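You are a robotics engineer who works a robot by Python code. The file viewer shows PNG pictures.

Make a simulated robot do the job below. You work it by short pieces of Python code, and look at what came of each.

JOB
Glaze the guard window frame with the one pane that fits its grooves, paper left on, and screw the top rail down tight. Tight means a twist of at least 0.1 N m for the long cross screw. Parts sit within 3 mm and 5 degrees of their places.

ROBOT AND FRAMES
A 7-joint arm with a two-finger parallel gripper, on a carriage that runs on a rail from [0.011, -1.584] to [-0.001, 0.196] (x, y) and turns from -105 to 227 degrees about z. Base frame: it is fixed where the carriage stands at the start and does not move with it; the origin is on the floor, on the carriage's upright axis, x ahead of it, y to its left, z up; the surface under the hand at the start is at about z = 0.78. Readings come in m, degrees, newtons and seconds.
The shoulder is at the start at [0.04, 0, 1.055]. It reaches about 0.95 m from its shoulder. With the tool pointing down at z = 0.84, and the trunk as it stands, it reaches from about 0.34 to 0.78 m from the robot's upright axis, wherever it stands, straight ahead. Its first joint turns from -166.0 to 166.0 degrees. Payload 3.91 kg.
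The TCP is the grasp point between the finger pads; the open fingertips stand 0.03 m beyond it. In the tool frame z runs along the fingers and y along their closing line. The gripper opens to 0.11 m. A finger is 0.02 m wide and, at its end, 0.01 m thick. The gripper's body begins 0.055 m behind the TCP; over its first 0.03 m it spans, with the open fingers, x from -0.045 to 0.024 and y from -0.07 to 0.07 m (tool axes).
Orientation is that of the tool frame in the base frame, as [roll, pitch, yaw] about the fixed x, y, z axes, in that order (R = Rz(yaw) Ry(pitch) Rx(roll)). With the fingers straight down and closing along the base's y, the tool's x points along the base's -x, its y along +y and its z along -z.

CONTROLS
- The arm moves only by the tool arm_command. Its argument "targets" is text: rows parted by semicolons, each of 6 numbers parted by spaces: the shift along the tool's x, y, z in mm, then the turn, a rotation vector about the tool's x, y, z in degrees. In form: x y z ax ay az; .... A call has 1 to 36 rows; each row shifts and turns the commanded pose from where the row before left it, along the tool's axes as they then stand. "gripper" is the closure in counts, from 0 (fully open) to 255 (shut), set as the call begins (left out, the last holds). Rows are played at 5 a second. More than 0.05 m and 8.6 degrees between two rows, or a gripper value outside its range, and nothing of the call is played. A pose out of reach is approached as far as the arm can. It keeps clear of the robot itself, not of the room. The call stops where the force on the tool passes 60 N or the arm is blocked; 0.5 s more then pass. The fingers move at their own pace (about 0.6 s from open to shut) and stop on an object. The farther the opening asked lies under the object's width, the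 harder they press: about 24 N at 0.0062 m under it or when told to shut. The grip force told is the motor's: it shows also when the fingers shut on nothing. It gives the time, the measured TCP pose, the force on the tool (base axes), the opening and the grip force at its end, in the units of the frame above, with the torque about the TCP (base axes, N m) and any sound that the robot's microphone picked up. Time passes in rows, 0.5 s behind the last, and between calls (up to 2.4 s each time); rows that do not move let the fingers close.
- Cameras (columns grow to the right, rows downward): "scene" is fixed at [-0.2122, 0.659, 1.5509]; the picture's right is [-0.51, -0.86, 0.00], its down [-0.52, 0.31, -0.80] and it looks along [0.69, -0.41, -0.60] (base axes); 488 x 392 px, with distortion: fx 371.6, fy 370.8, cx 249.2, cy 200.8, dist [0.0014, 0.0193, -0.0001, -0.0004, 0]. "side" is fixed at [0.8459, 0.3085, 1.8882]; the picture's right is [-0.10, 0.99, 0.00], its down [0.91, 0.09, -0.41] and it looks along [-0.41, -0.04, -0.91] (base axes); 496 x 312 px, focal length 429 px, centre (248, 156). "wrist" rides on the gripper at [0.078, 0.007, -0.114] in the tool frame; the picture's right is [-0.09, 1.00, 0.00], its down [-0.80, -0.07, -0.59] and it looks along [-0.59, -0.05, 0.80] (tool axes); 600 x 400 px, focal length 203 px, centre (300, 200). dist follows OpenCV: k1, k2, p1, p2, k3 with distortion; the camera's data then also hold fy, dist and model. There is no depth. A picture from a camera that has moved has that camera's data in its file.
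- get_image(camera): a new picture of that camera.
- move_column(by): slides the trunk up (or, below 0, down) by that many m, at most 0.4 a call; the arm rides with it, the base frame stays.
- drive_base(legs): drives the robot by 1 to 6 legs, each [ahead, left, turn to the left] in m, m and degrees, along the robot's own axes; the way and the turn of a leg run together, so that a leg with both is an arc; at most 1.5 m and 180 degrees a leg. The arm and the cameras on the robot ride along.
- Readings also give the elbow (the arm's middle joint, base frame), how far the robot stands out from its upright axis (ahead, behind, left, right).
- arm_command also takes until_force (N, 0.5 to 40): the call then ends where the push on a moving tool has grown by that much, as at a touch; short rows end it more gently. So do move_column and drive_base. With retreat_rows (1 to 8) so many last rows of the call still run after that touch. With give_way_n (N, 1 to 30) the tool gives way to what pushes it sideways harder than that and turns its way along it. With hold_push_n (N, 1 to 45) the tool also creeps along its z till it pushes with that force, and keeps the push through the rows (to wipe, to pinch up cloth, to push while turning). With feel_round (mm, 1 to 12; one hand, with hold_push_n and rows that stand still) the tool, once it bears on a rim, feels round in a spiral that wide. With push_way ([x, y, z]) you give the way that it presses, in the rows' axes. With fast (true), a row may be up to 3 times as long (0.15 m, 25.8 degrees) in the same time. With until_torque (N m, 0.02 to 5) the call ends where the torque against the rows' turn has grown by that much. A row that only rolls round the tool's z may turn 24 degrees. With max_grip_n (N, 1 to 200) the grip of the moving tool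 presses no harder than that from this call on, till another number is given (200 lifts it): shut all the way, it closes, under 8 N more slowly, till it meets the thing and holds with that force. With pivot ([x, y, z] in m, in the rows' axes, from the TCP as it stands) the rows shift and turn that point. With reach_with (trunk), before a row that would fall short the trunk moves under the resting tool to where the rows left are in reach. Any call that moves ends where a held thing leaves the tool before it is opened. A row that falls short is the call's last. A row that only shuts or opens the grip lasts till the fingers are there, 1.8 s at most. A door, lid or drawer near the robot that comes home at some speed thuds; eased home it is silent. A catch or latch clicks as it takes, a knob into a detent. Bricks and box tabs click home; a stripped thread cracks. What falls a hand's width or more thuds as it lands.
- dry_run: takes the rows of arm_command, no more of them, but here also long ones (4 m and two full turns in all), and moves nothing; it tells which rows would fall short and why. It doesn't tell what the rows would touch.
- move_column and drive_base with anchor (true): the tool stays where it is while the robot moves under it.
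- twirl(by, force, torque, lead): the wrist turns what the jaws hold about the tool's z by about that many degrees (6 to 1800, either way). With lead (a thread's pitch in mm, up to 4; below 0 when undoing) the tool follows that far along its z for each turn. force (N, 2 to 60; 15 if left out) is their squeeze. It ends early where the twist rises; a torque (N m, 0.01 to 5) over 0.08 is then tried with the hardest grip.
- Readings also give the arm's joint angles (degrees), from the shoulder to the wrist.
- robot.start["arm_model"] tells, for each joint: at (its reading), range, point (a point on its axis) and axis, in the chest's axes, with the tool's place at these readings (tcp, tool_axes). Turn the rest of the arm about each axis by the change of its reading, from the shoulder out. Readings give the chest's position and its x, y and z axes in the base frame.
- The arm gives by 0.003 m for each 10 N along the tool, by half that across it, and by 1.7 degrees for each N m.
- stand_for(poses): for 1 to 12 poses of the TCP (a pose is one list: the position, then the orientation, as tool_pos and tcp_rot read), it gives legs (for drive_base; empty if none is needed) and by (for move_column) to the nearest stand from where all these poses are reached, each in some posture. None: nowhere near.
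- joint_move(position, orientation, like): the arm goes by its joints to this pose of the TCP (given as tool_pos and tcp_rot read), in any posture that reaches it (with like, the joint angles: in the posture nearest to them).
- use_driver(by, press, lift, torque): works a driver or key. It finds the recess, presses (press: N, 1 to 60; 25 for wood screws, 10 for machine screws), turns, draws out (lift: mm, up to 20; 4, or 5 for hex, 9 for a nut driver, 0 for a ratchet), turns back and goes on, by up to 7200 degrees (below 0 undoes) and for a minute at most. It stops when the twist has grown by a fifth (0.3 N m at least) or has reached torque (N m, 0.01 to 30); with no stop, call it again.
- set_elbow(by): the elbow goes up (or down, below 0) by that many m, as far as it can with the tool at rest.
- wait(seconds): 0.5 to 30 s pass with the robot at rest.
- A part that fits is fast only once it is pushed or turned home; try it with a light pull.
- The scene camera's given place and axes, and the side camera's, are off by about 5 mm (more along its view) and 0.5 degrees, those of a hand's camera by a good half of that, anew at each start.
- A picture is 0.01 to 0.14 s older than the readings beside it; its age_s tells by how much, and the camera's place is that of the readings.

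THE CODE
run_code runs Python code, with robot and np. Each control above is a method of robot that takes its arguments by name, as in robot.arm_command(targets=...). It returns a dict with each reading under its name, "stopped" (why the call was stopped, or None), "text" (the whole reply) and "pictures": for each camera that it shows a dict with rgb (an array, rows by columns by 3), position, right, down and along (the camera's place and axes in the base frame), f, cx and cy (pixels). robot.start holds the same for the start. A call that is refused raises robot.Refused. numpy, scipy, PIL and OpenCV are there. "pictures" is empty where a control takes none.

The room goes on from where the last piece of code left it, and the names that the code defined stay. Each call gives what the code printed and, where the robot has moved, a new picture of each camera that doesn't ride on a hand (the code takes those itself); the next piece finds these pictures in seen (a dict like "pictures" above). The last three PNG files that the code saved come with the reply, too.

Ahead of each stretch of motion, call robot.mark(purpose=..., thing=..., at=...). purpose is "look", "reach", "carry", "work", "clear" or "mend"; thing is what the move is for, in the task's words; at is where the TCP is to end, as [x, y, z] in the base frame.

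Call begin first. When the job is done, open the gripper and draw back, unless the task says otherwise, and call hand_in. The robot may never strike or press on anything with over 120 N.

Request:
begin()

```text
The code runs in /workdir/runs/start0.
time: 0.0
tool_pos: [0.4531, 0.0035, 1.1144]
tcp_rot: [-179.9, 0.1, 180.0]
ft_force: [0.0, 0.3, 0.4]
ft_torque: [0.0, -0.01, -0.01]
width: 0.1102
grasp_force: 0.1
joint angles: [-6.7, 4.7, -6.3, 109.2, 0.6, 66.2, 0.1]
elbow: [0.1086, 0.0044, 1.4318]
trunk travel left (down, up): [-0.5, 0.09]
robot x, y, heading: [0.0004, -0.0019, 0.3]
stands out: [0.498, 0.209, 0.406, 1.795]
chest position: [0.0007, -0.0008, 1.0546]
chest axes: [[1.0, 0.0, 0.0], [0.0, 1.0, 0.0], [0.0, 0.0, 1.0]]
at 0 s; pictures: scene, side
```

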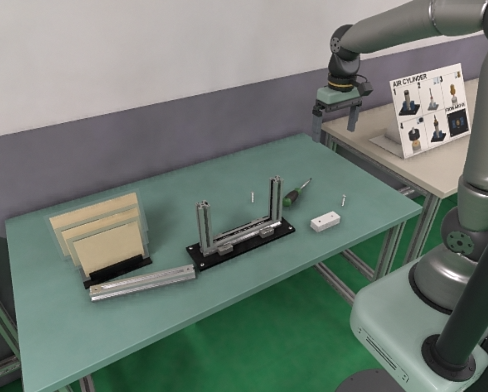

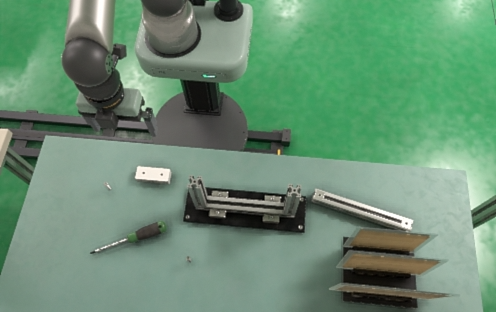

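```python
from PIL import Image
import cv2, json
print(robot.start.keys())
for k,v in robot.start.items():
    if k not in('pictures',): print(k,v)
for c,p in robot.start['pictures'].items():
    print(c,{k:v for k,v in p.items() if k!='rgb'})
def up(rgb,box,s,name):
    x0,y0,x1,y1=box
    im=cv2.resize(rgb[y0:y1,x0:x1],None,fx=s,fy=s,interpolation=cv2.INTER_CUBIC)
    Image.fromarray(im).save(name)
P=robot.start['pictures']
up(P['scene']['rgb'],(30,150,370,320),4,'a.png')
up(P['side']['rgb'],(70,140,470,312),4,'b.png')
r=robot.get_image(camera='wrist')
print(r['text'])
p=r['pictures']['wrist']; print({k:v for k,v in p.items() if k!='rgb'})
up(p['rgb'],(0,0,600,400),2,'c.png')
```

```text
dict_keys(['stopped', 'text', 'time', 'tool_pos', 'tcp_rot', 'ft_force', 'ft_torque', 'width', 'grasp_force', 'joint angles', 'elbow', 'trunk travel left (down, up)', 'robot x, y, heading', 'stands out', 'chest position', 'chest axes', 'pictures', 'arm_model'])
stopped None
text time: 0.0
tool_pos: [0.4531, 0.0035, 1.1144]
tcp_rot: [-179.9, 0.1, 180.0]
ft_force: [0.0, 0.3, 0.4]
ft_torque: [0.0, -0.01, -0.01]
width: 0.1102
grasp_force: 0.1
joint angles: [-6.7, 4.7, -6.3, 109.2, 0.6, 66.2, 0.1]
elbow: [0.1086, 0.0044, 1.4318]
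trunk travel left (down, up): [-0.5, 0.09]
robot x, y, heading: [0.0004, -0.0019, 0.3]
stands out: [0.498, 0.209, 0.406, 1.795]
chest position: [0.0007, -0.0008, 1.0546]
chest axes: [[1.0, 0.0, 0.0], [0.0, 1.0, 0.0], [0.0, 0.0, 1.0]]
time 0.0
tool_pos [0.4531, 0.0035, 1.1144]
tcp_rot [-179.9, 0.1, 180.0]
ft_force [0.0, 0.3, 0.4]
ft_torque [0.0, -0.01, -0.01]
width 0.1102
grasp_force 0.1
joint angles [-6.7, 4.7, -6.3, 109.2, 0.6, 66.2, 0.1]
elbow [0.1086, 0.0044, 1.4318]
trunk travel left (down, up) [-0.5, 0.09]
robot x, y, heading [0.0004, -0.0019, 0.3]
stands out [0.498, 0.209, 0.406, 1.795]
chest position [0.0007, -0.0008, 1.0546]
chest axes [[1.0, 0.0, 0.0], [0.0, 1.0, 0.0], [0.0, 0.0, 1.0]]
arm_model {'at': [-6.66, 4.66, -6.35, 109.21, 0.57, 66.16, 0.11], 'range': [[-164.0, 164.0], [-84.0, 118.0], [-147.0, 147.0], [2.0, 147.0], [-164.0, 164.0], [-115.0, 115.0], [-172.0, 172.0]], 'point': [[0.04, 0.0, -0.16], [0.04, 0.0, 0.0], [0.0492, 0.0011, 0.1136], [0.1083, 0.0038, 0.3757], [0.229, 0.0044, 0.3637], [0.4529, 0.0048, 0.2648], [0.4529, 0.0048, 0.1948]], 'axis': [[0.0, 0.0, -1.0], [-0.116, 0.9932, 0.0], [0.0806, 0.0094, 0.9967], [-0.0059, 0.9999, -0.009], [0.9147, 0.0017, -0.4042], [-0.0019, 1.0, 0.0001], [0.0001, 0.0001, -1.0]], 'slides': [False, False, False, False, False, False, False], 'tcp': [0.4529, 0.0048, 0.0598], 'tool_axes': [[-1.0, 0.0001, -0.0001], [0.0001, 1.0, 0.0001], [0.0001, 0.0001, -1.0]]}
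scene {'position': array([-0.2122,  0.659 ,  1.5509]), 'right': array([-0.5099, -0.8602,  0.    ]), 'down': array([-0.516 ,  0.3059, -0.8001]), 'along': array([ 0.6883, -0.408 , -0.5998]), 'f': 371.6, 'cx': 249.2, 'cy': 200.8, 'fy': 370.8, 'dist': array([ 0.0014,  0.0193, -0.0001, -0.0004,  0.    ]), 'model': 'radial', 'age_s': 0.024}
wrist {'position': array([0.3746, 0.0125, 1.2278]), 'right': array([0.0887, 0.996 , 0.0019]), 'down': array([ 0.8013, -0.0725,  0.5937]), 'along': array([ 0.5915, -0.0511, -0.8047]), 'f': 203.4, 'cx': 300.0, 'cy': 200.0, 'age_s': 0.039}
side {'position': array([0.8459, 0.3085, 1.8882]), 'right': array([-0.1037,  0.9946,  0.    ]), 'down': array([ 0.9072,  0.0946, -0.4099]), 'along': array([-0.4077, -0.0425, -0.9121]), 'f': 428.6, 'cx': 248.0, 'cy': 156.0, 'age_s': 0.036}
taken
{'position': array([0.3746, 0.0125, 1.2278]), 'right': array([0.0887, 0.996 , 0.0019]), 'down': array([ 0.8013, -0.0725,  0.5937]), 'along': array([ 0.5915, -0.0511, -0.8047]), 'f': 203.4, 'cx': 300.0, 'cy': 200.0, 'age_s': 0.039}
at 0 s; pictures: a.png, b.png, c.png
```

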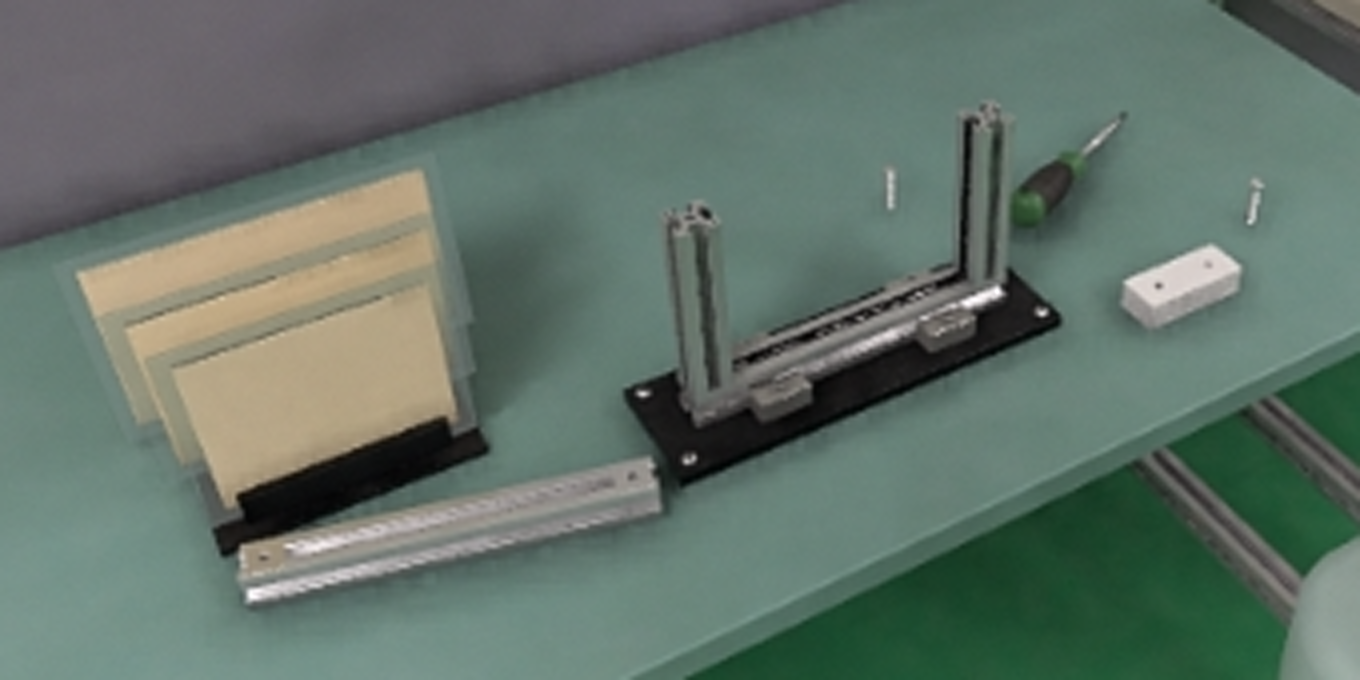

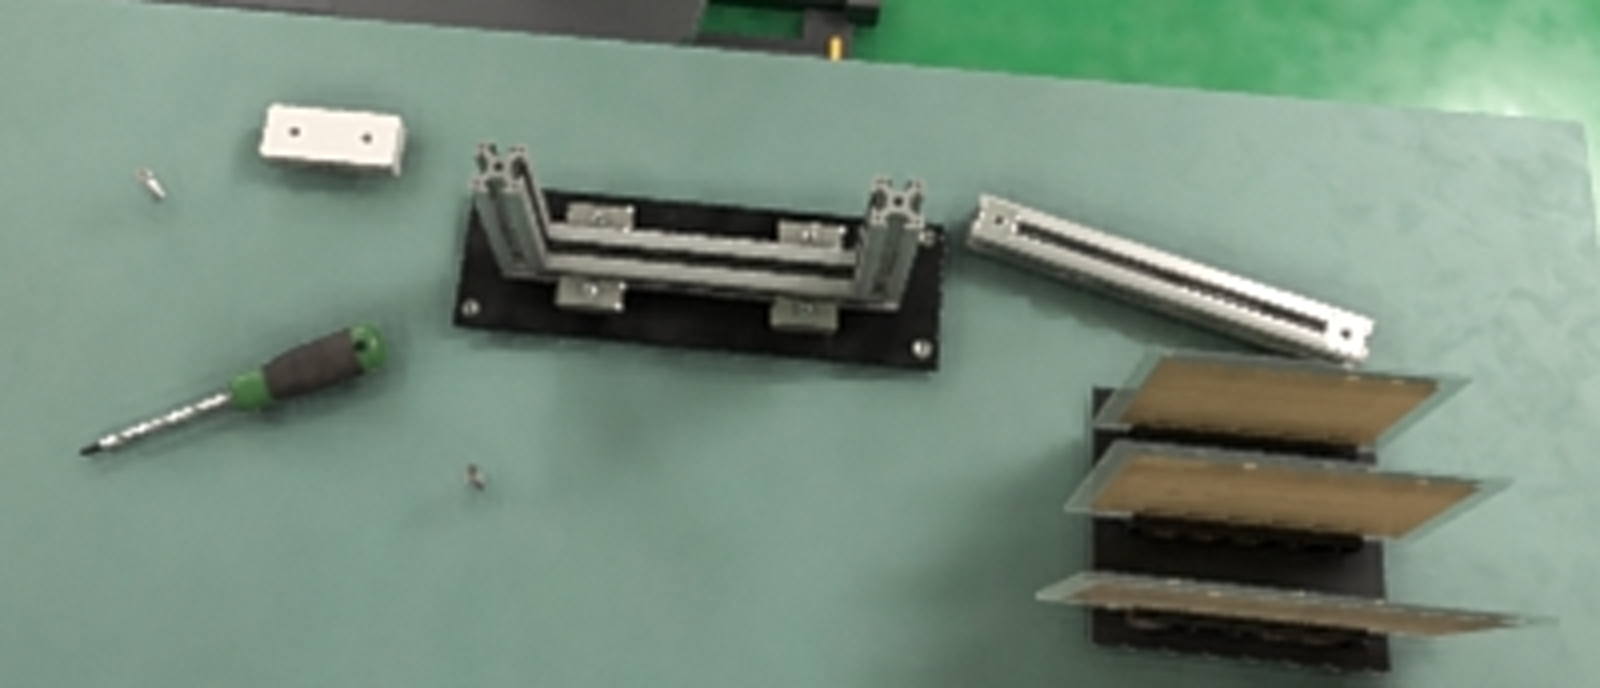

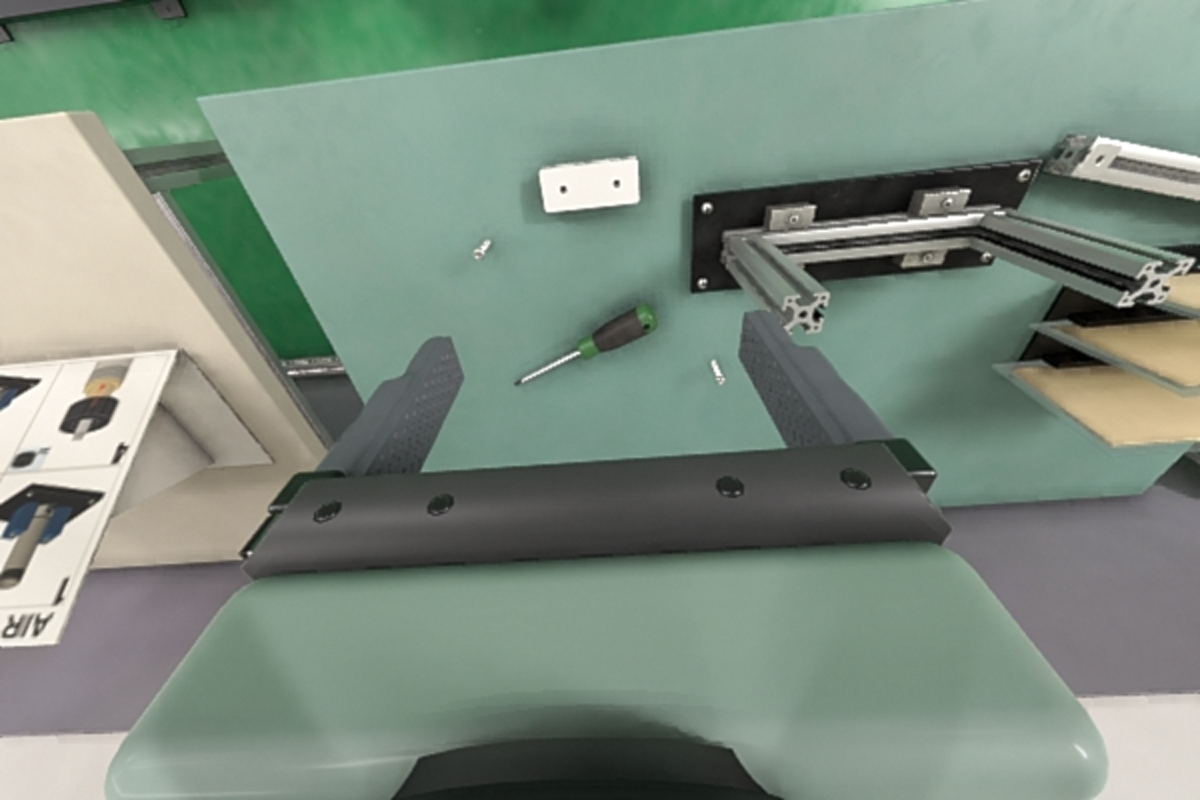

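```python
def grab(cam,n=6):
    ims=[];p=None
    for i in range(n):
        p=robot.get_image(camera=cam)['pictures'][cam]
        ims.append(p['rgb'].astype(np.float32))
    q=dict(p); q['rgb']=np.clip(np.mean(ims,0),0,255).astype(np.uint8); q['f32']=np.mean(ims,0)
    return q
S0=grab('scene',10);D0=grab('side',10);W0=grab('wrist',10)
print(robot.get_image(camera='side')['text'])
def crop(p,box,s,grid=True,step=10):
    x0,y0,x1,y1=box
    rgb=p['rgb'] if isinstance(p,dict) else p
    im=cv2.resize(rgb[y0:y1,x0:x1],None,fx=s,fy=s,interpolation=cv2.INTER_CUBIC).copy()
    if grid:
        for x in range((x0+step-1)//step*step,x1,step):
            X=int((x-x0+0.5)*s)
            cv2.line(im,(X,0),(X,8),(255,255,0),1); cv2.putText(im,str(x),(X-12,20),cv2.FONT_HERSHEY_SIMPLEX,0.4,(255,255,0),1)
        for y in range((y0+step-1)//step*step,y1,step):
            Y=int((y-y0+0.5)*s)
            cv2.line(im,(0,Y),(8,Y),(255,255,0),1); cv2.putText(im,str(y),(10,Y+4),cv2.FONT_HERSHEY_SIMPLEX,0.4,(255,255,0),1)
    return im
def save(im,name): Image.fromarray(im).save(name)
save(crop(S0,(235,165,360,245),10),'a.png')
save(crop(D0,(80,155,220,275),9),'b.png')
save(crop(W0,(225,65,425,205),7),'c.png')
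```

```text
taken
at 0 s; pictures: a.png, b.png, c.png
```

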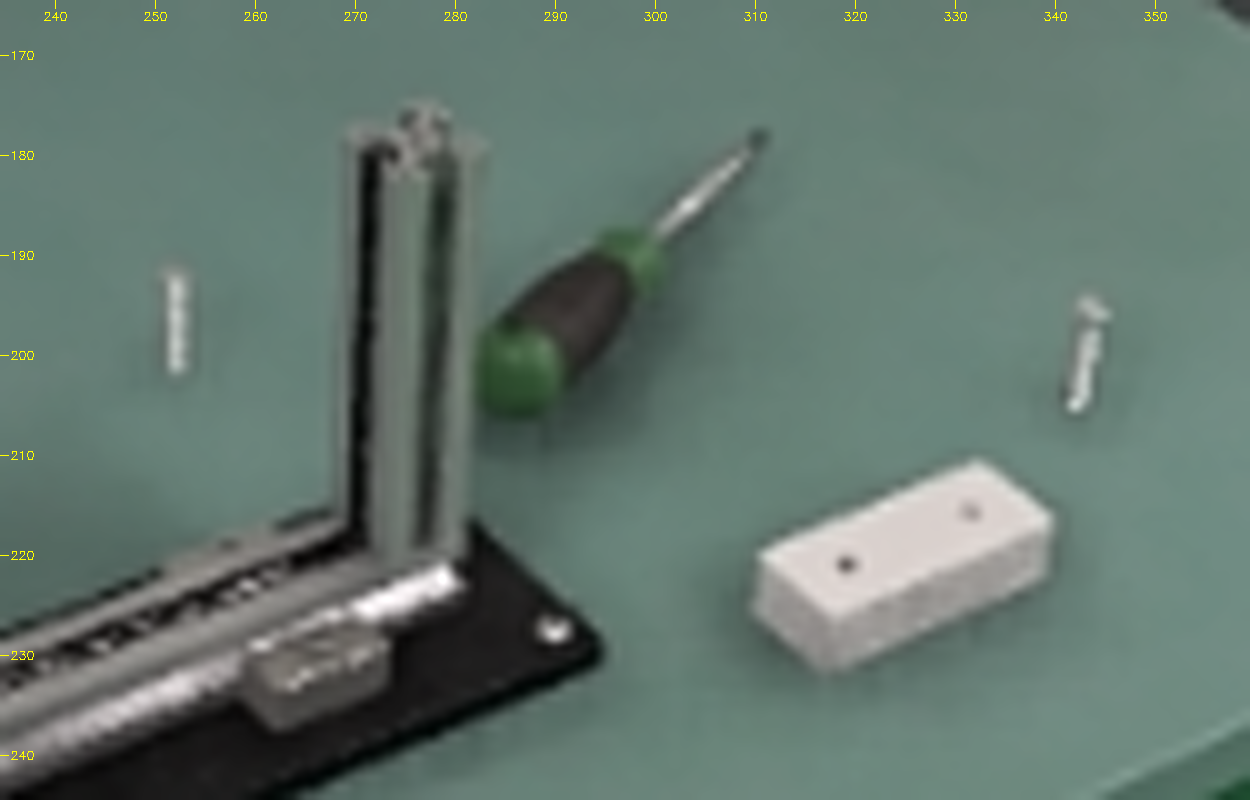

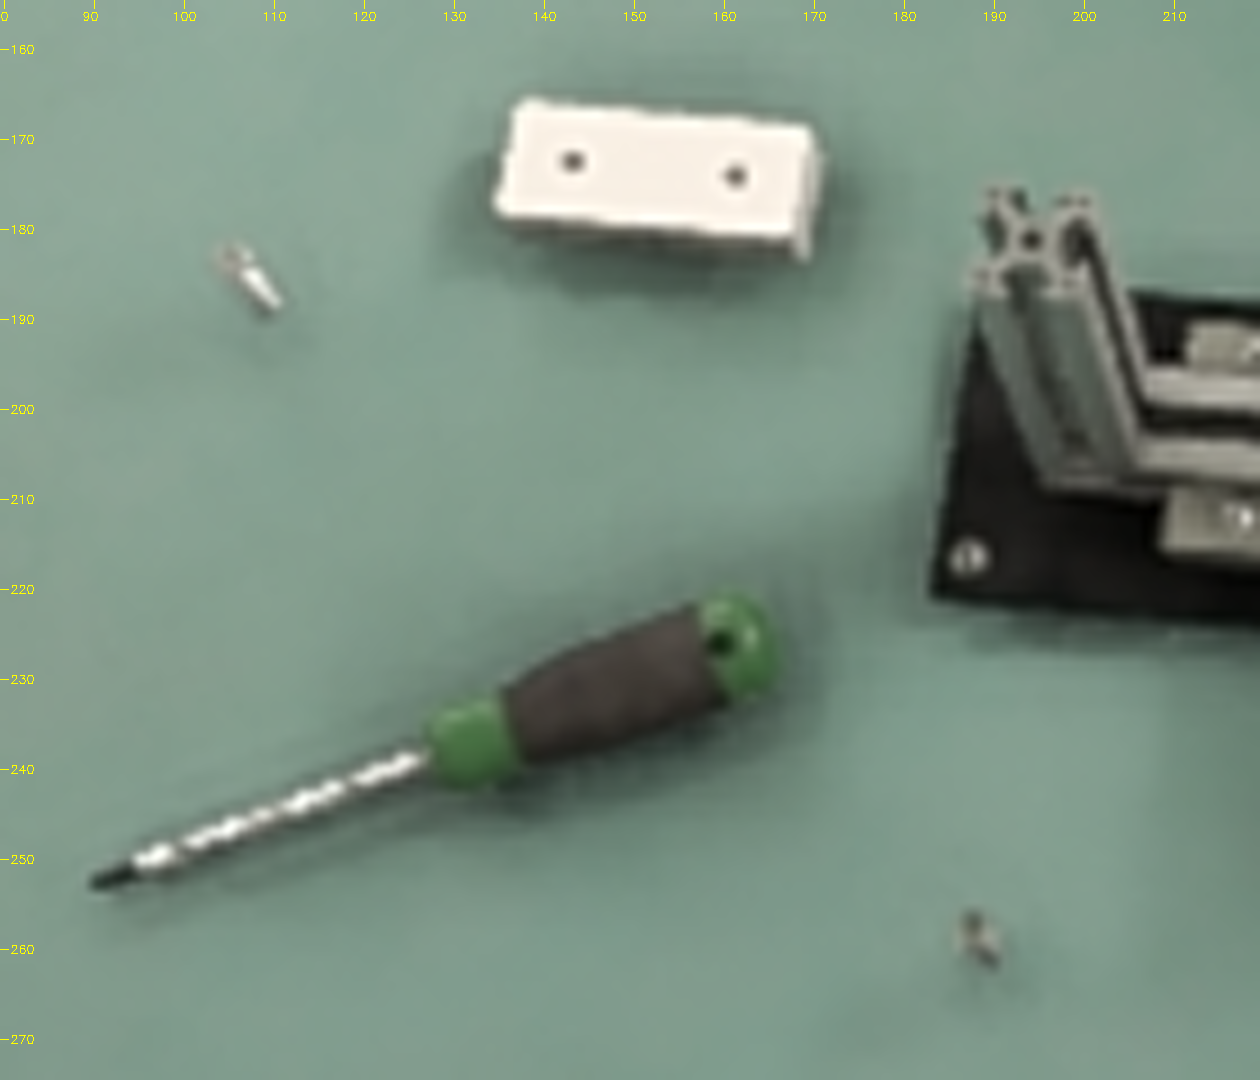

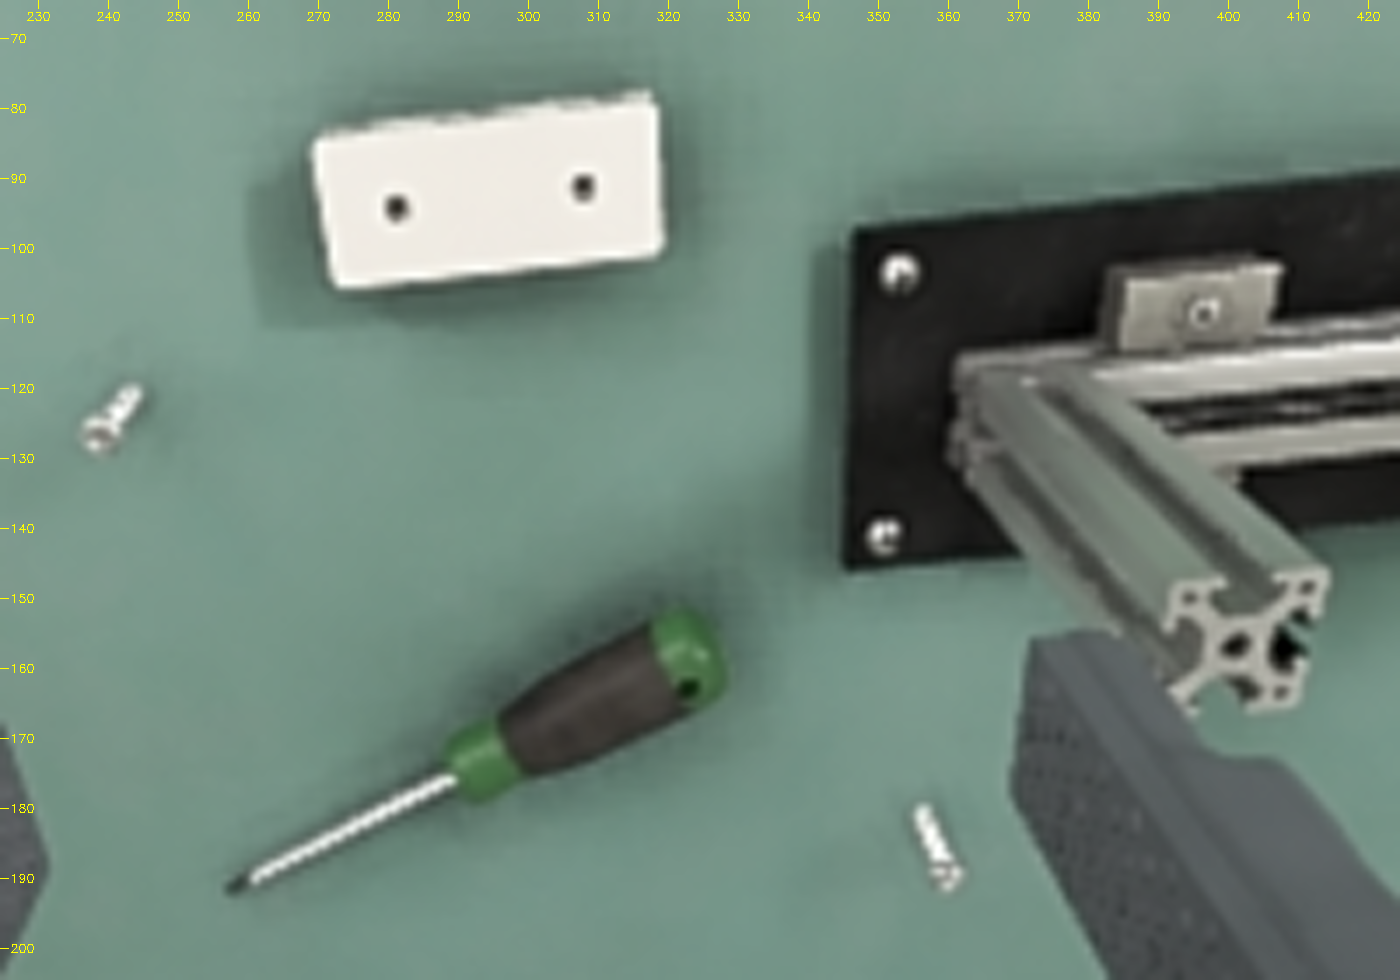

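```python
def ray(p,uv):
    u,v=uv
    fy=p.get('fy',p['f'])
    x=(u-p['cx'])/p['f'];y=(v-p['cy'])/fy
    if 'dist' in p:
        K=np.array([[p['f'],0,p['cx']],[0,fy,p['cy']],[0,0,1]])
        x,y=cv2.undistortPoints(np.array([[[u,v]]],float),K,np.array(p['dist'],float))[0,0]
    d=x*np.array(p['right'])+y*np.array(p['down'])+np.array(p['along'])
    return np.array(p['position']),d/np.linalg.norm(d)
def proj(p,X):
    X=np.asarray(X,float)
    d=X-np.array(p['position'])
    x=d@p['right']/(d@p['along']);y=d@p['down']/(d@p['along'])
    if 'dist' in p:
        k1,k2,p1,p2,k3=p['dist'];r2=x*x+y*y;f=1+k1*r2+k2*r2*r2+k3*r2**3
        x,y=x*f+2*p1*x*y+p2*(r2+2*x*x),y*f+p1*(r2+2*y*y)+2*p2*x*y
    return np.stack([p['cx']+p['f']*x,p['cy']+p.get('fy',p['f'])*y],-1)
def tri(obs):
    A=np.zeros((3,3));b=np.zeros(3)
    for p,uv in obs:
        o,d=ray(p,uv);M=np.eye(3)-np.outer(d,d);A+=M;b+=M@o
    X=np.linalg.solve(A,b)
    return X,[np.round(proj(p,X)-uv,1) for p,uv in obs]
def onz(p,uv,z):
    o,d=ray(p,uv);return o+d*(z-o[2])/d[2]
np.set_printoptions(precision=4,suppress=True,linewidth=150)
pts={'s1h':((343.6,195),(105.5,183.3),(238.5,127)),'s1b':((342,205.5),(110,188.3),(243.7,120.5)),
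's2h':((252,192),(187.5,257.5),(360,189.5)),'s2b':((252.2,201.5),(189.5,261),(356.2,180)),
'hA':((331.5,215.6),(143.2,172.4),(281.2,94.1)),'hB':((319.1,221),(161.3,174),(307.9,91.2)),
'postR':((276.5,178.3),(194.2,181.2),(401,156.8)),'tip':((311,177.5),(89.8,252.7),(257,191.8))}
for k,(a,b,c) in pts.items():
    print(k,*tri([(S0,a),(D0,b),(W0,c)]))
save(crop(S0,(35,180,225,310),7),'a.png')
save(crop(D0,(270,170,470,312),7),'b.png')
save(crop(W0,(430,55,600,235),7),'c.png')
```

```text
s1h [ 0.4854 -0.1138  0.8263] [array([-1.1,  0.8]), array([-2.2, -1.5]), array([1.4, 0.7])]
s1b [ 0.4844 -0.1139  0.7834] [array([-1.1,  0.7]), array([-1.8, -1.3]), array([0.8, 0.5])]
s2h [0.6568 0.1346 0.8231] [array([-0.4,  0.9]), array([-1.7, -0.6]), array([1. , 0.9])]
s2b [0.6567 0.1343 0.7819] [array([-0.6,  1.2]), array([-1.7, -1. ]), array([0.8, 1.4])]
hA [ 0.4385 -0.0253  0.8083] [array([-0.9,  0.7]), array([-1.8, -1.1]), array([1.1, 0.7])]
hB [0.4382 0.0244 0.8076] [array([-0.8,  0.7]), array([-1.8, -1. ]), array([1.2, 0.7])]
postR [0.508  0.1444 0.9658] [array([-0.8,  1.1]), array([-1.9, -0.8]), array([1.6, 1.4])]
tip [ 0.6628 -0.1222  0.791 ] [array([-0.9,  1.1]), array([-2.2, -1.5]), array([0.9, 1. ])]
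at 0 s; pictures: a.png, b.png, c.png
```

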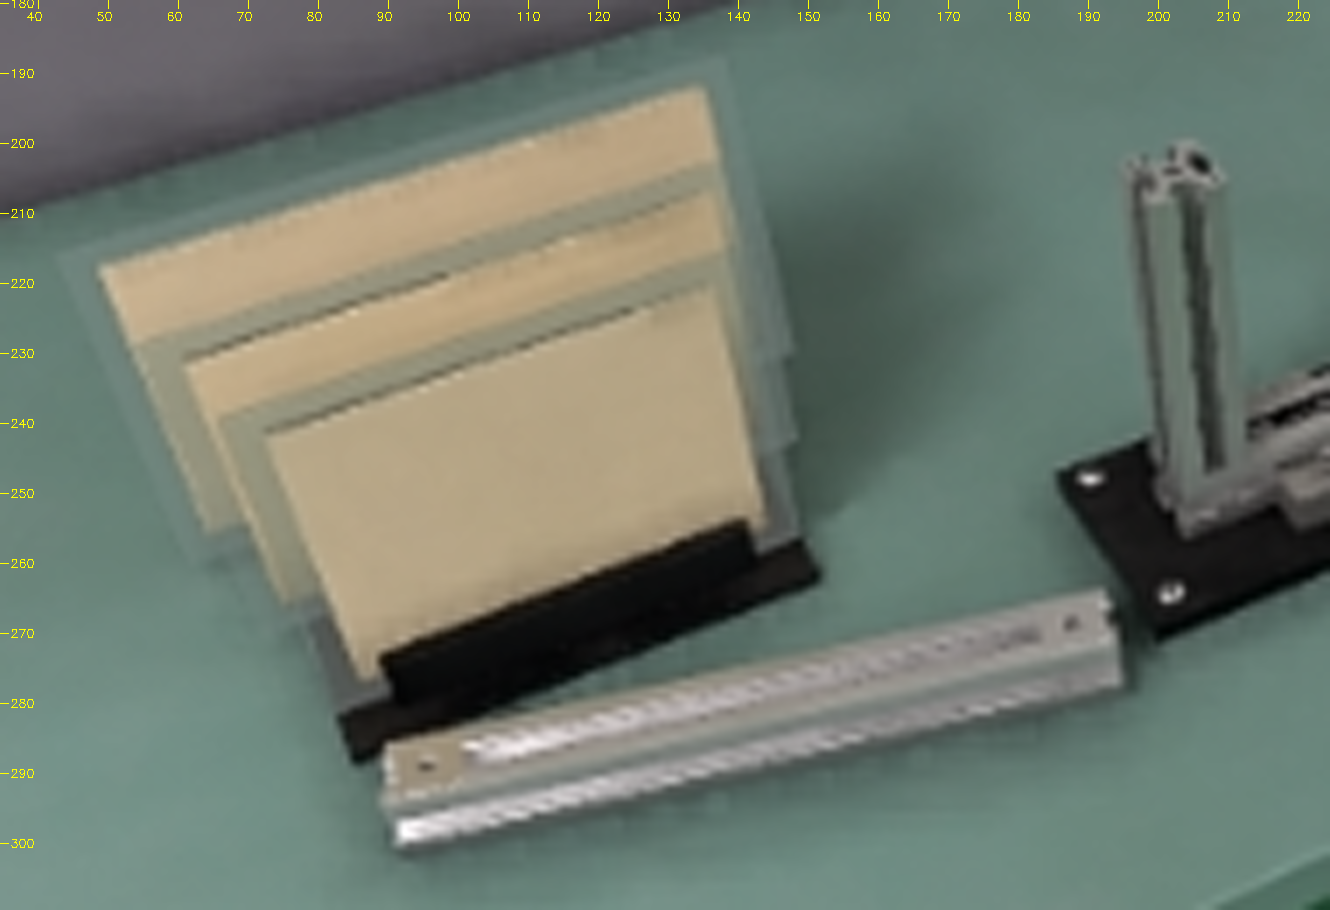

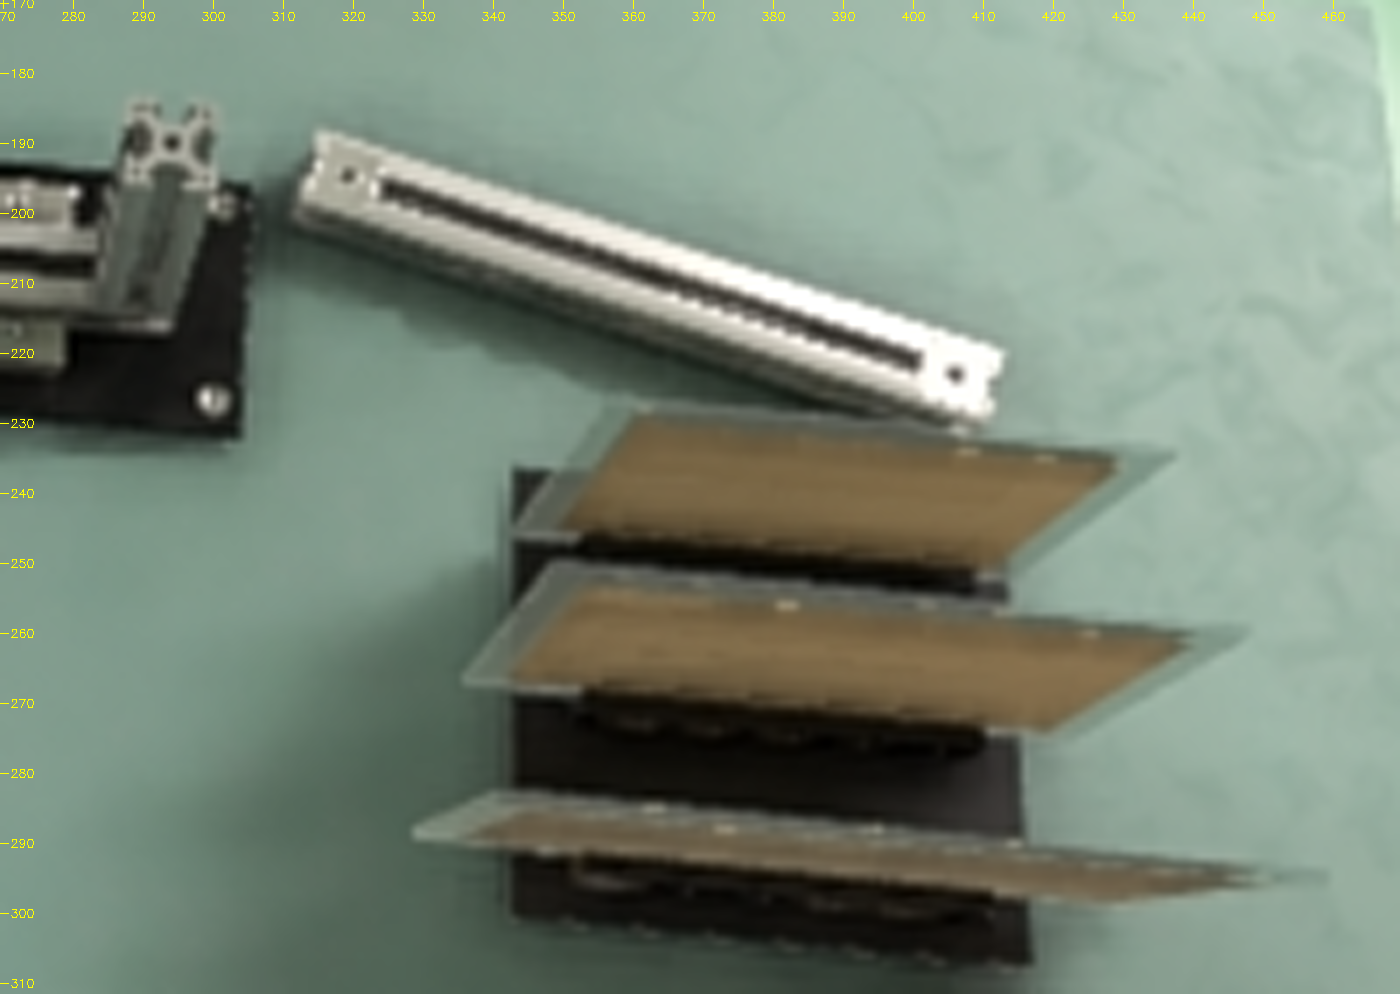

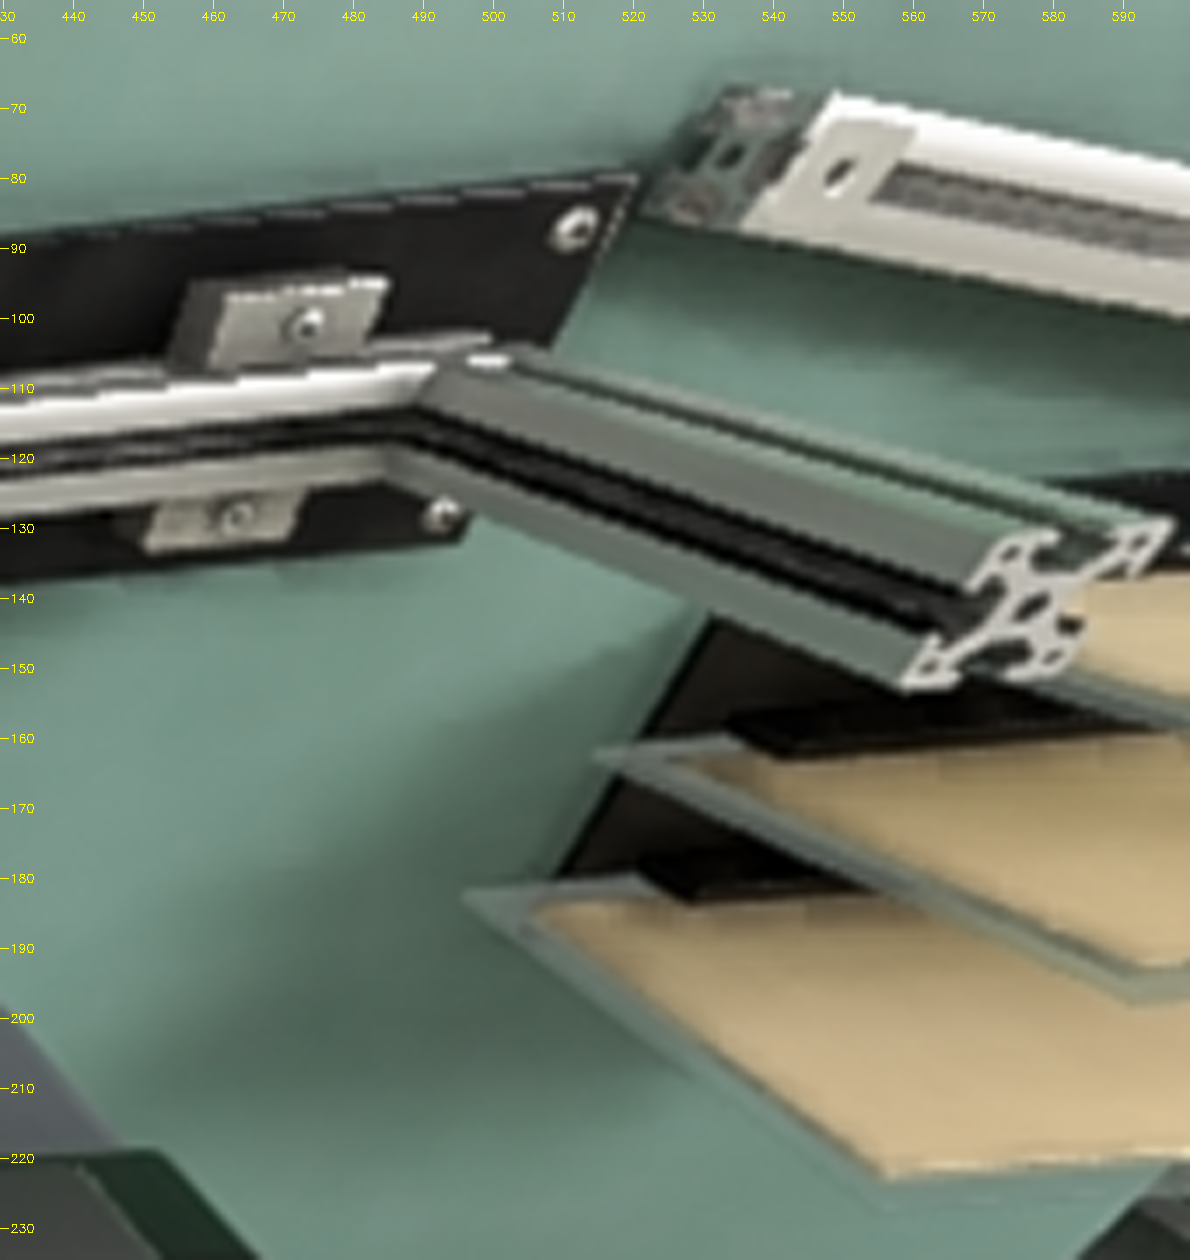

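```python
from scipy.optimize import least_squares
from scipy.spatial.transform import Rotation as Rot
def blob(p,uv,r=2.5,dark=True):
    g=(p['f32'] if 'f32' in p else p['rgb'].astype(np.float32)).mean(2)
    u,v=uv
    for it in range(6):
        s=8
        xs=np.arange(-r,r+1e-6,1/s)
        X,Y=np.meshgrid(xs+u,xs+v)
        G=cv2.remap(g.astype(np.float32),X.astype(np.float32),Y.astype(np.float32),cv2.INTER_CUBIC)
        m=((X-u)**2+(Y-v)**2)<=r*r
        if dark: G=-G
        lo=np.median(G[m]);hi=G[m].max();w=np.clip(G-(lo+0.3*(hi-lo)),0,None)*m
        u,v=(w*X).sum()/w.sum(),(w*Y).sum()/w.sum()
    return (round(float(u),2),round(float(v),2))
obs={
'hA':dict(S=blob(S0,(331.5,215.6)),D=blob(D0,(143.2,172.4)),W=blob(W0,(281.2,94.1),3)),
'hB':dict(S=blob(S0,(319.1,221)),D=blob(D0,(161.3,174)),W=blob(W0,(307.9,91.2),3)),
'postR':dict(S=(276.5,178.3),D=blob(D0,(194.2,181.2),2),W=blob(W0,(401,156.8),3)),
'postL':dict(S=(202,204),D=blob(D0,(294,190),2),W=blob(W0,(577,141),3)),
'r1':dict(S=blob(S0,(187.6,268.6)),D=blob(D0,(319.3,194.5)),W=blob(W0,(549.5,79.3),3)),
'r2':dict(S=blob(S0,(95.5,289)),D=blob(D0,(406,223))),
'b1':dict(S=(289.8,227.5),W=(353,103.5)),
'b2':dict(D=(187.2,216.4),W=(351,141.2)),
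'b3':dict(S=(201.8,264.3),D=(301.5,198.7),W=(511.3,87.3)),
'b4':dict(S=(190,248),D=(300,226.5),W=(492.7,128)),
's1h':dict(S=(343.6,195),D=(105.5,183.3),W=(238.5,127)),
's2h':dict(S=(252,192),D=(187.5,257.5),W=(360,189.5)),
'tip':dict(S=(311,177.5),D=(89.8,252.7),W=(257,191.8)),
'p1a':dict(S=(136.3,220.3),D=(361,228.5)),'p1b':dict(S=(72.2,241.7),D=(430,235.5)),
'p2a':dict(S=(136.2,206.3),D=(353.7,253.3),W=(592,193)),'p2b':dict(S=(60.5,231.3),D=(440.5,261)),
'p3a':dict(S=(135.3,191.8),D=(345.5,285.8),W=(556,223)),'p3b':dict(S=(48.3,217.6),D=(451,295.3)),
}
print(obs)
C0=dict(S=S0,D=D0,W=W0)
def adj(p,d):
    q={k:v for k,v in p.items()}
    R=Rot.from_rotvec(d[3:]).as_matrix()
    q['position']=np.array(p['position'])+d[:3]
    for k in('right','down','along'): q[k]=R@np.array(p[k])
    return q
names=list(obs)
X0=np.array([tri([(C0[c],uv) for c,uv in obs[n].items()])[0] for n in names])
def res(x):
    cs={c:adj(C0[c],x[6*i:6*i+6]) for i,c in enumerate('SDW')}
    X=x[18:].reshape(-1,3);r=[]
    for n,Xi in zip(names,X):
        for c,uv in obs[n].items(): r+=list((proj(cs[c],Xi)-uv)/(0.6 if n[0] in 'ts' or n[:2] in('p1','p2','p3') else 0.3))
    for i,s in enumerate((1,1,0.55)):
        r+=list(x[6*i:6*i+3]/(0.004*s))+list(x[6*i+3:6*i+6]/(np.radians(0.4)*s))
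    return np.array(r)
sol=least_squares(res,np.r_[np.zeros(18),X0.ravel()],x_scale=0.01)
print(sol.cost,sol.x[:18].reshape(3,6))
CA={c:adj(C0[c],sol.x[6*i:6*i+6]) for i,c in enumerate('SDW')}
PX=dict(zip(names,sol.x[18:].reshape(-1,3)))
for n in names: print(n,PX[n],[np.round(proj(CA[c],PX[n])-uv,1) for c,uv in obs[n].items()])
for a,b in(('postR','postL'),('r1','r2'),('p1a','p1b'),('p2a','p2b'),('p3a','p3b'),('hA','hB')): print(a,b,np.linalg.norm(PX[a]-PX[b]))
```

```text
{'hA': {'S': (331.63, 215.77), 'D': (143.2, 172.46), 'W': (281.17, 94.18)}, 'hB': {'S': (319.17, 221.0), 'D': (161.27, 174.1), 'W': (307.85, 91.14)}, 'postR': {'S': (276.5, 178.3), 'D': (194.17, 181.2), 'W': (401.02, 156.8)}, 'postL': {'S': (202, 204), 'D': (294.09, 189.93), 'W': (576.87, 141.27)}, 'r1': {'S': (187.53, 268.67), 'D': (319.23, 194.61), 'W': (549.34, 79.0)}, 'r2': {'S': (95.34, 289.11), 'D': (406.01, 223.02)}, 'b1': {'S': (289.8, 227.5), 'W': (353, 103.5)}, 'b2': {'D': (187.2, 216.4), 'W': (351, 141.2)}, 'b3': {'S': (201.8, 264.3), 'D': (301.5, 198.7), 'W': (511.3, 87.3)}, 'b4': {'S': (190, 248), 'D': (300, 226.5), 'W': (492.7, 128)}, 's1h': {'S': (343.6, 195), 'D': (105.5, 183.3), 'W': (238.5, 127)}, 's2h': {'S': (252, 192), 'D': (187.5, 257.5), 'W': (360, 189.5)}, 'tip': {'S': (311, 177.5), 'D': (89.8, 252.7), 'W': (257, 191.8)}, 'p1a': {'S': (136.3, 220.3), 'D': (361, 228.5)}, 'p1b': {'S': (72.2, 241.7), 'D': (430, 235.5)}, 'p2a': {'S': (136.2, 206.3), 'D': (353.7, 253.3), 'W': (592, 193)}, 'p2b': {'S': (60.5, 231.3), 'D': (440.5, 261)}, 'p3a': {'S': (135.3, 191.8), 'D': (345.5, 285.8), 'W': (556, 223)}, 'p3b': {'S': (48.3, 217.6), 'D': (451, 295.3)}}
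9.867129613964321 [[ 0.0005 -0.001  -0.0025  0.0024  0.0046  0.0021]
 [-0.0005 -0.0001  0.003  -0.0044 -0.0013 -0.0024]
 [ 0.      0.0003 -0.0002  0.0009  0.0018 -0.0003]]
hA [ 0.4374 -0.0272  0.8015] [array([-0.1,  0. ]), array([-0.1, -0. ]), array([-0., -0.])]
hB [0.437  0.0231 0.8014] [array([-0.1,  0.1]), array([-0. , -0.1]), array([-0. ,  0.1])]
postR [0.5071 0.1442 0.9618] [array([-0.1,  0. ]), array([-0.1, -0.1]), array([-0., -0.])]
postL [0.5058 0.3759 0.9612] [array([ 0.1, -0. ]), array([0. , 0.2]), array([ 0. , -0.1])]
r1 [0.4554 0.4544 0.8077] [array([0. , 0.1]), array([ 0. , -0.1]), array([-0. ,  0.1])]
r2 [0.5105 0.6803 0.8067] [array([-0., -0.]), array([-0., -0.])]
b1 [0.4683 0.111  0.7904] [array([0.1, 0. ]), array([0., 0.])]
b2 [0.5451 0.1113 0.7904] [array([ 0.1, -0.1]), array([-0.1,  0.1])]
b3 [0.4664 0.4093 0.7901] [array([ 0., -0.]), array([-0.1,  0.2]), array([ 0.1, -0.1])]
b4 [0.5431 0.4104 0.7893] [array([ 0.4, -0.2]), array([0.3, 0.3]), array([ 0. , -0.2])]
s1h [ 0.4847 -0.1168  0.8195] [array([0.1, 0.1]), array([-0.5, -0.1]), array([ 0.4, -0.1])]
s2h [0.6567 0.1339 0.8175] [array([ 0.2, -0.1]), array([0.2, 0.1]), array([-0.1, -0. ])]
tip [ 0.6636 -0.1252  0.7833] [array([0. , 0.2]), array([-0.1, -0.1]), array([0.1, 0.2])]
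p1a [0.5709 0.5357 0.9271] [array([-0.2,  0. ]), array([-0.1, -0. ])]
p1b [0.5713 0.6922 0.9262] [array([0., 0.]), array([0., 0.])]
p2a [0.6282 0.5192 0.9266] [array([-0.4,  0.4]), array([-0.2, -0.5]), array([-0.1,  0.4])]
p2b [0.6268 0.7109 0.9257] [array([-0.2, -0. ]), array([-0.2, -0. ])]
p3a [0.6999 0.5019 0.9263] [array([-1. , -0.2]), array([-0.1, -0.7]), array([-0.4,  0.2])]
p3b [0.6984 0.7283 0.9261] [array([0.4, 0. ]), array([0.3, 0. ])]
postR postL 0.2317722364991022
r1 r2 0.23247635366141714
p1a p1b 0.15644795319381477
p2a p2b 0.19171936324266656
p3a p3b 0.226488535638387
hA hB 0.05030145442870264
at 0 s; pictures: none, as the robot has not moved
```

```python
for z in (0.9375,):
    for n,uv in dict(p1a=(356,226.3),p1b=(438,234.3),p2a=(348.3,249.6),p2b=(448.5,259.3),p3a=(340.5,282.5),p3b=(460,294.5)).items(): print(n,onz(CA['D'],uv,z))
print(tri([(CA['D'],(335.5,267.3)),(CA['W'],(514,162.5))]), tri([(CA['D'],(348.3,249.6)),(CA['W'],(592,198))]))
print(tri([(CA['D'],(328.3,289)),(CA['W'],(495.5,182.5))]))
def Rt(yawx):
    # tool down, tool x pointing along azimuth yawx (deg)
    a=np.radians(yawx);x=np.array([np.cos(a),np.sin(a),0]);z=np.array([0,0,-1.]);return np.c_[x,np.cross(z,x),z]
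def eul(R): return Rot.from_matrix(R).as_euler('xyz',degrees=True)
e=list(eul(Rt(270)));print(e)
poses=[[0.6275,0.615,0.925]+e,[0.6275,0.60,0.98]+e,[0.506,0.26,1.13]+e,[0.483,0.567,0.81]+e,[0.485,-0.117,0.845]+e,[0.657,0.134,0.845]+e,[0.506,0.376,1.03]+e]
try:
    r=robot.stand_for(poses=poses);print(r['text'])
except Exception as ex: print(ex)
save(crop(W0,(130,140,480,300),4,step=20),'a.png')
```

```text
p1a [0.5699 0.5224 0.9375]
p1b [0.5699 0.7057 0.9375]
p2a [0.6247 0.5053 0.9375]
p2b [0.624  0.7242 0.9375]
p3a [0.6973 0.4891 0.9375]
p3b [0.6966 0.7419 0.9375]
(array([0.6365, 0.5058, 0.7822]), [array([ 0.2, -0.2]), array([-0.4,  0.2])]) (array([0.6262, 0.504 , 0.9407]), [array([-0.3,  0.3]), array([ 0.8, -0.3])])
(array([0.6915, 0.489 , 0.7817]), [array([ 0.2, -0.1]), array([-0.3,  0.1])])
[np.float64(179.99999999999997), np.float64(0.0), np.float64(-90.00000000000003)]
legs: None
by: None
at 0 s; pictures: scene, side, a.png
```

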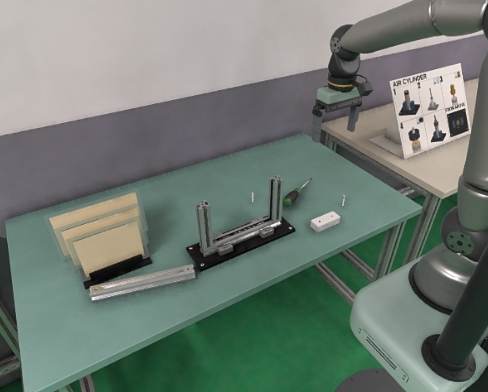

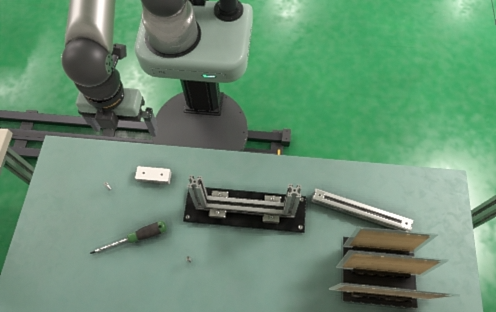

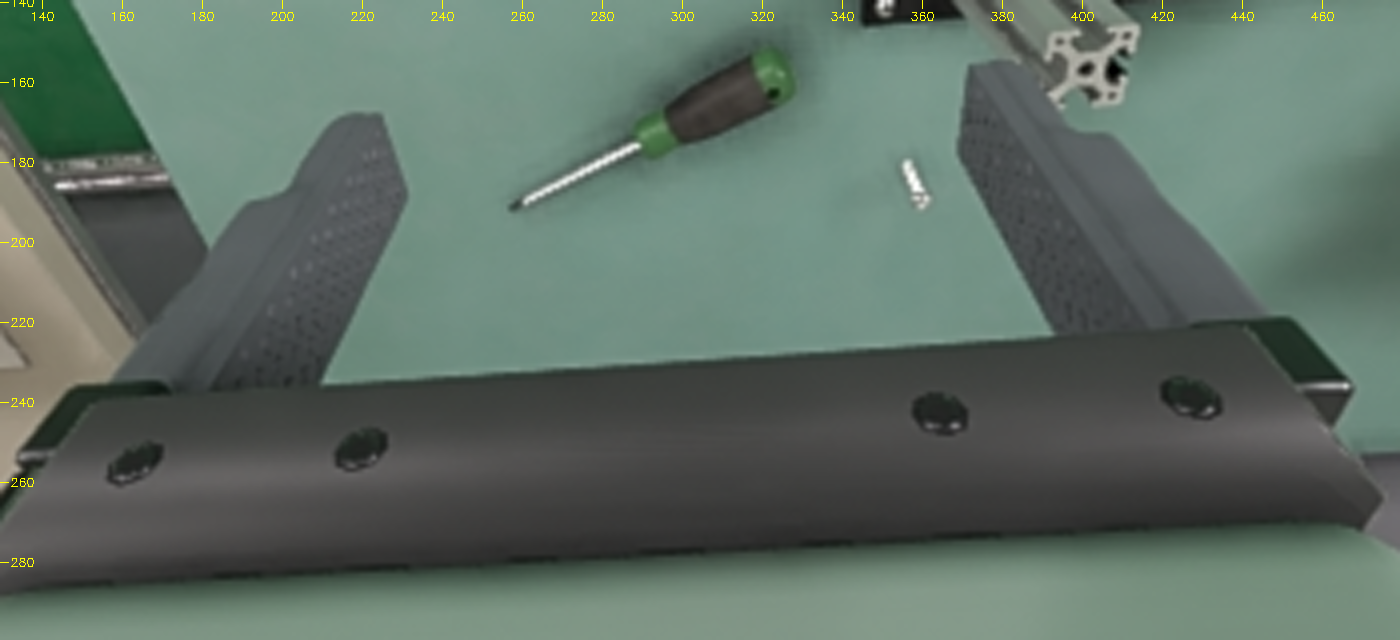

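```python
for ps in ([0],[1],[2],[3],[4],[5],[6],[0,1],[0,2],[0,2,3],[2,3,4,5,6],[0,1,2,3,6]):
    r=robot.stand_for(poses=[[float(v) for v in poses[i]] for i in ps]);print(ps,r['text'].replace('\n',' | '))
```

```text
[0] legs: None | by: None
[1] legs: None | by: None
[2] legs: [] | by: 0.0
[3] legs: [[-0.0014, 0.2001, 0.0]] | by: 0.0
[4] legs: [] | by: 0.0
[5] legs: [[-0.0005, 0.0698, 0.0]] | by: 0.0
[6] legs: [[-0.0005, 0.0698, 0.0]] | by: 0.0
[0, 1] legs: None | by: None
[0, 2] legs: None | by: None
[0, 2, 3] legs: None | by: None
[2, 3, 4, 5, 6] legs: [[-0.0011, 0.1568, 0.0]] | by: 0.0
[0, 1, 2, 3, 6] legs: None | by: None
at 0 s; pictures: scene, side
```

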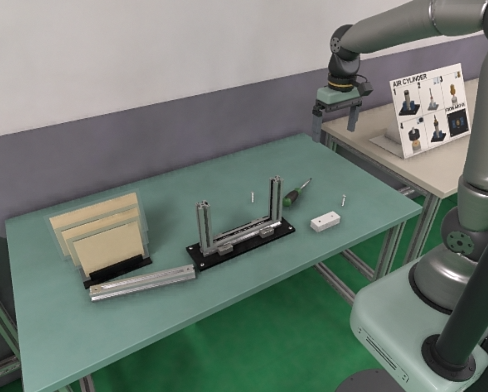

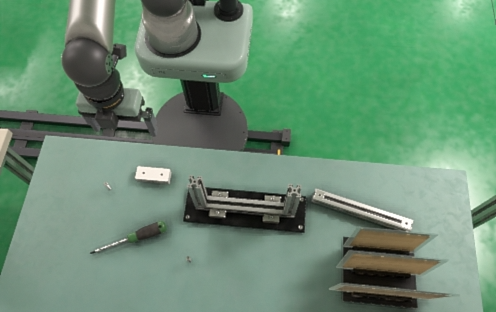

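```python
st=robot.start
def pose_of(r): return np.array(r['tool_pos'],float),Rot.from_euler('xyz',r['tcp_rot'],degrees=True).as_matrix()
def rows_of(p0,R0,plist):
    rows=[]
    for p,R in plist:
        d=R0.T@(np.array(p)-p0)*1000;a=Rot.from_matrix(R0.T@R).as_rotvec(degrees=True)
        rows.append(' '.join('%.3f'%v for v in np.r_[d,a]));p0,R0=np.array(p),R
    return '; '.join(rows)
p0,R0=pose_of(st)
def rel(p,R,by,turn):
    Q=Rot.from_euler('z',-turn,degrees=True).as_matrix()
    return Q@(np.array(p)-[0,by,0]),Q@R
for turn in (0,20,35):
    pl=[rel(p,Rt(270),0.196,turn) for p in ([0.506,0.26,1.11],[0.6,0.55,1.03],[0.626,0.615,0.99],[0.626,0.615,0.925],[0.626,0.615,0.96],[0.626,0.58,1.0],[0.60,0.45,1.12])]
    r=robot.dry_run(targets=rows_of(p0,R0,pl));print(turn,r['text'])
```

```text
0 every row is in reach
20 every row is in reach
35 every row is in reach
at 0 s; pictures: scene, side
```

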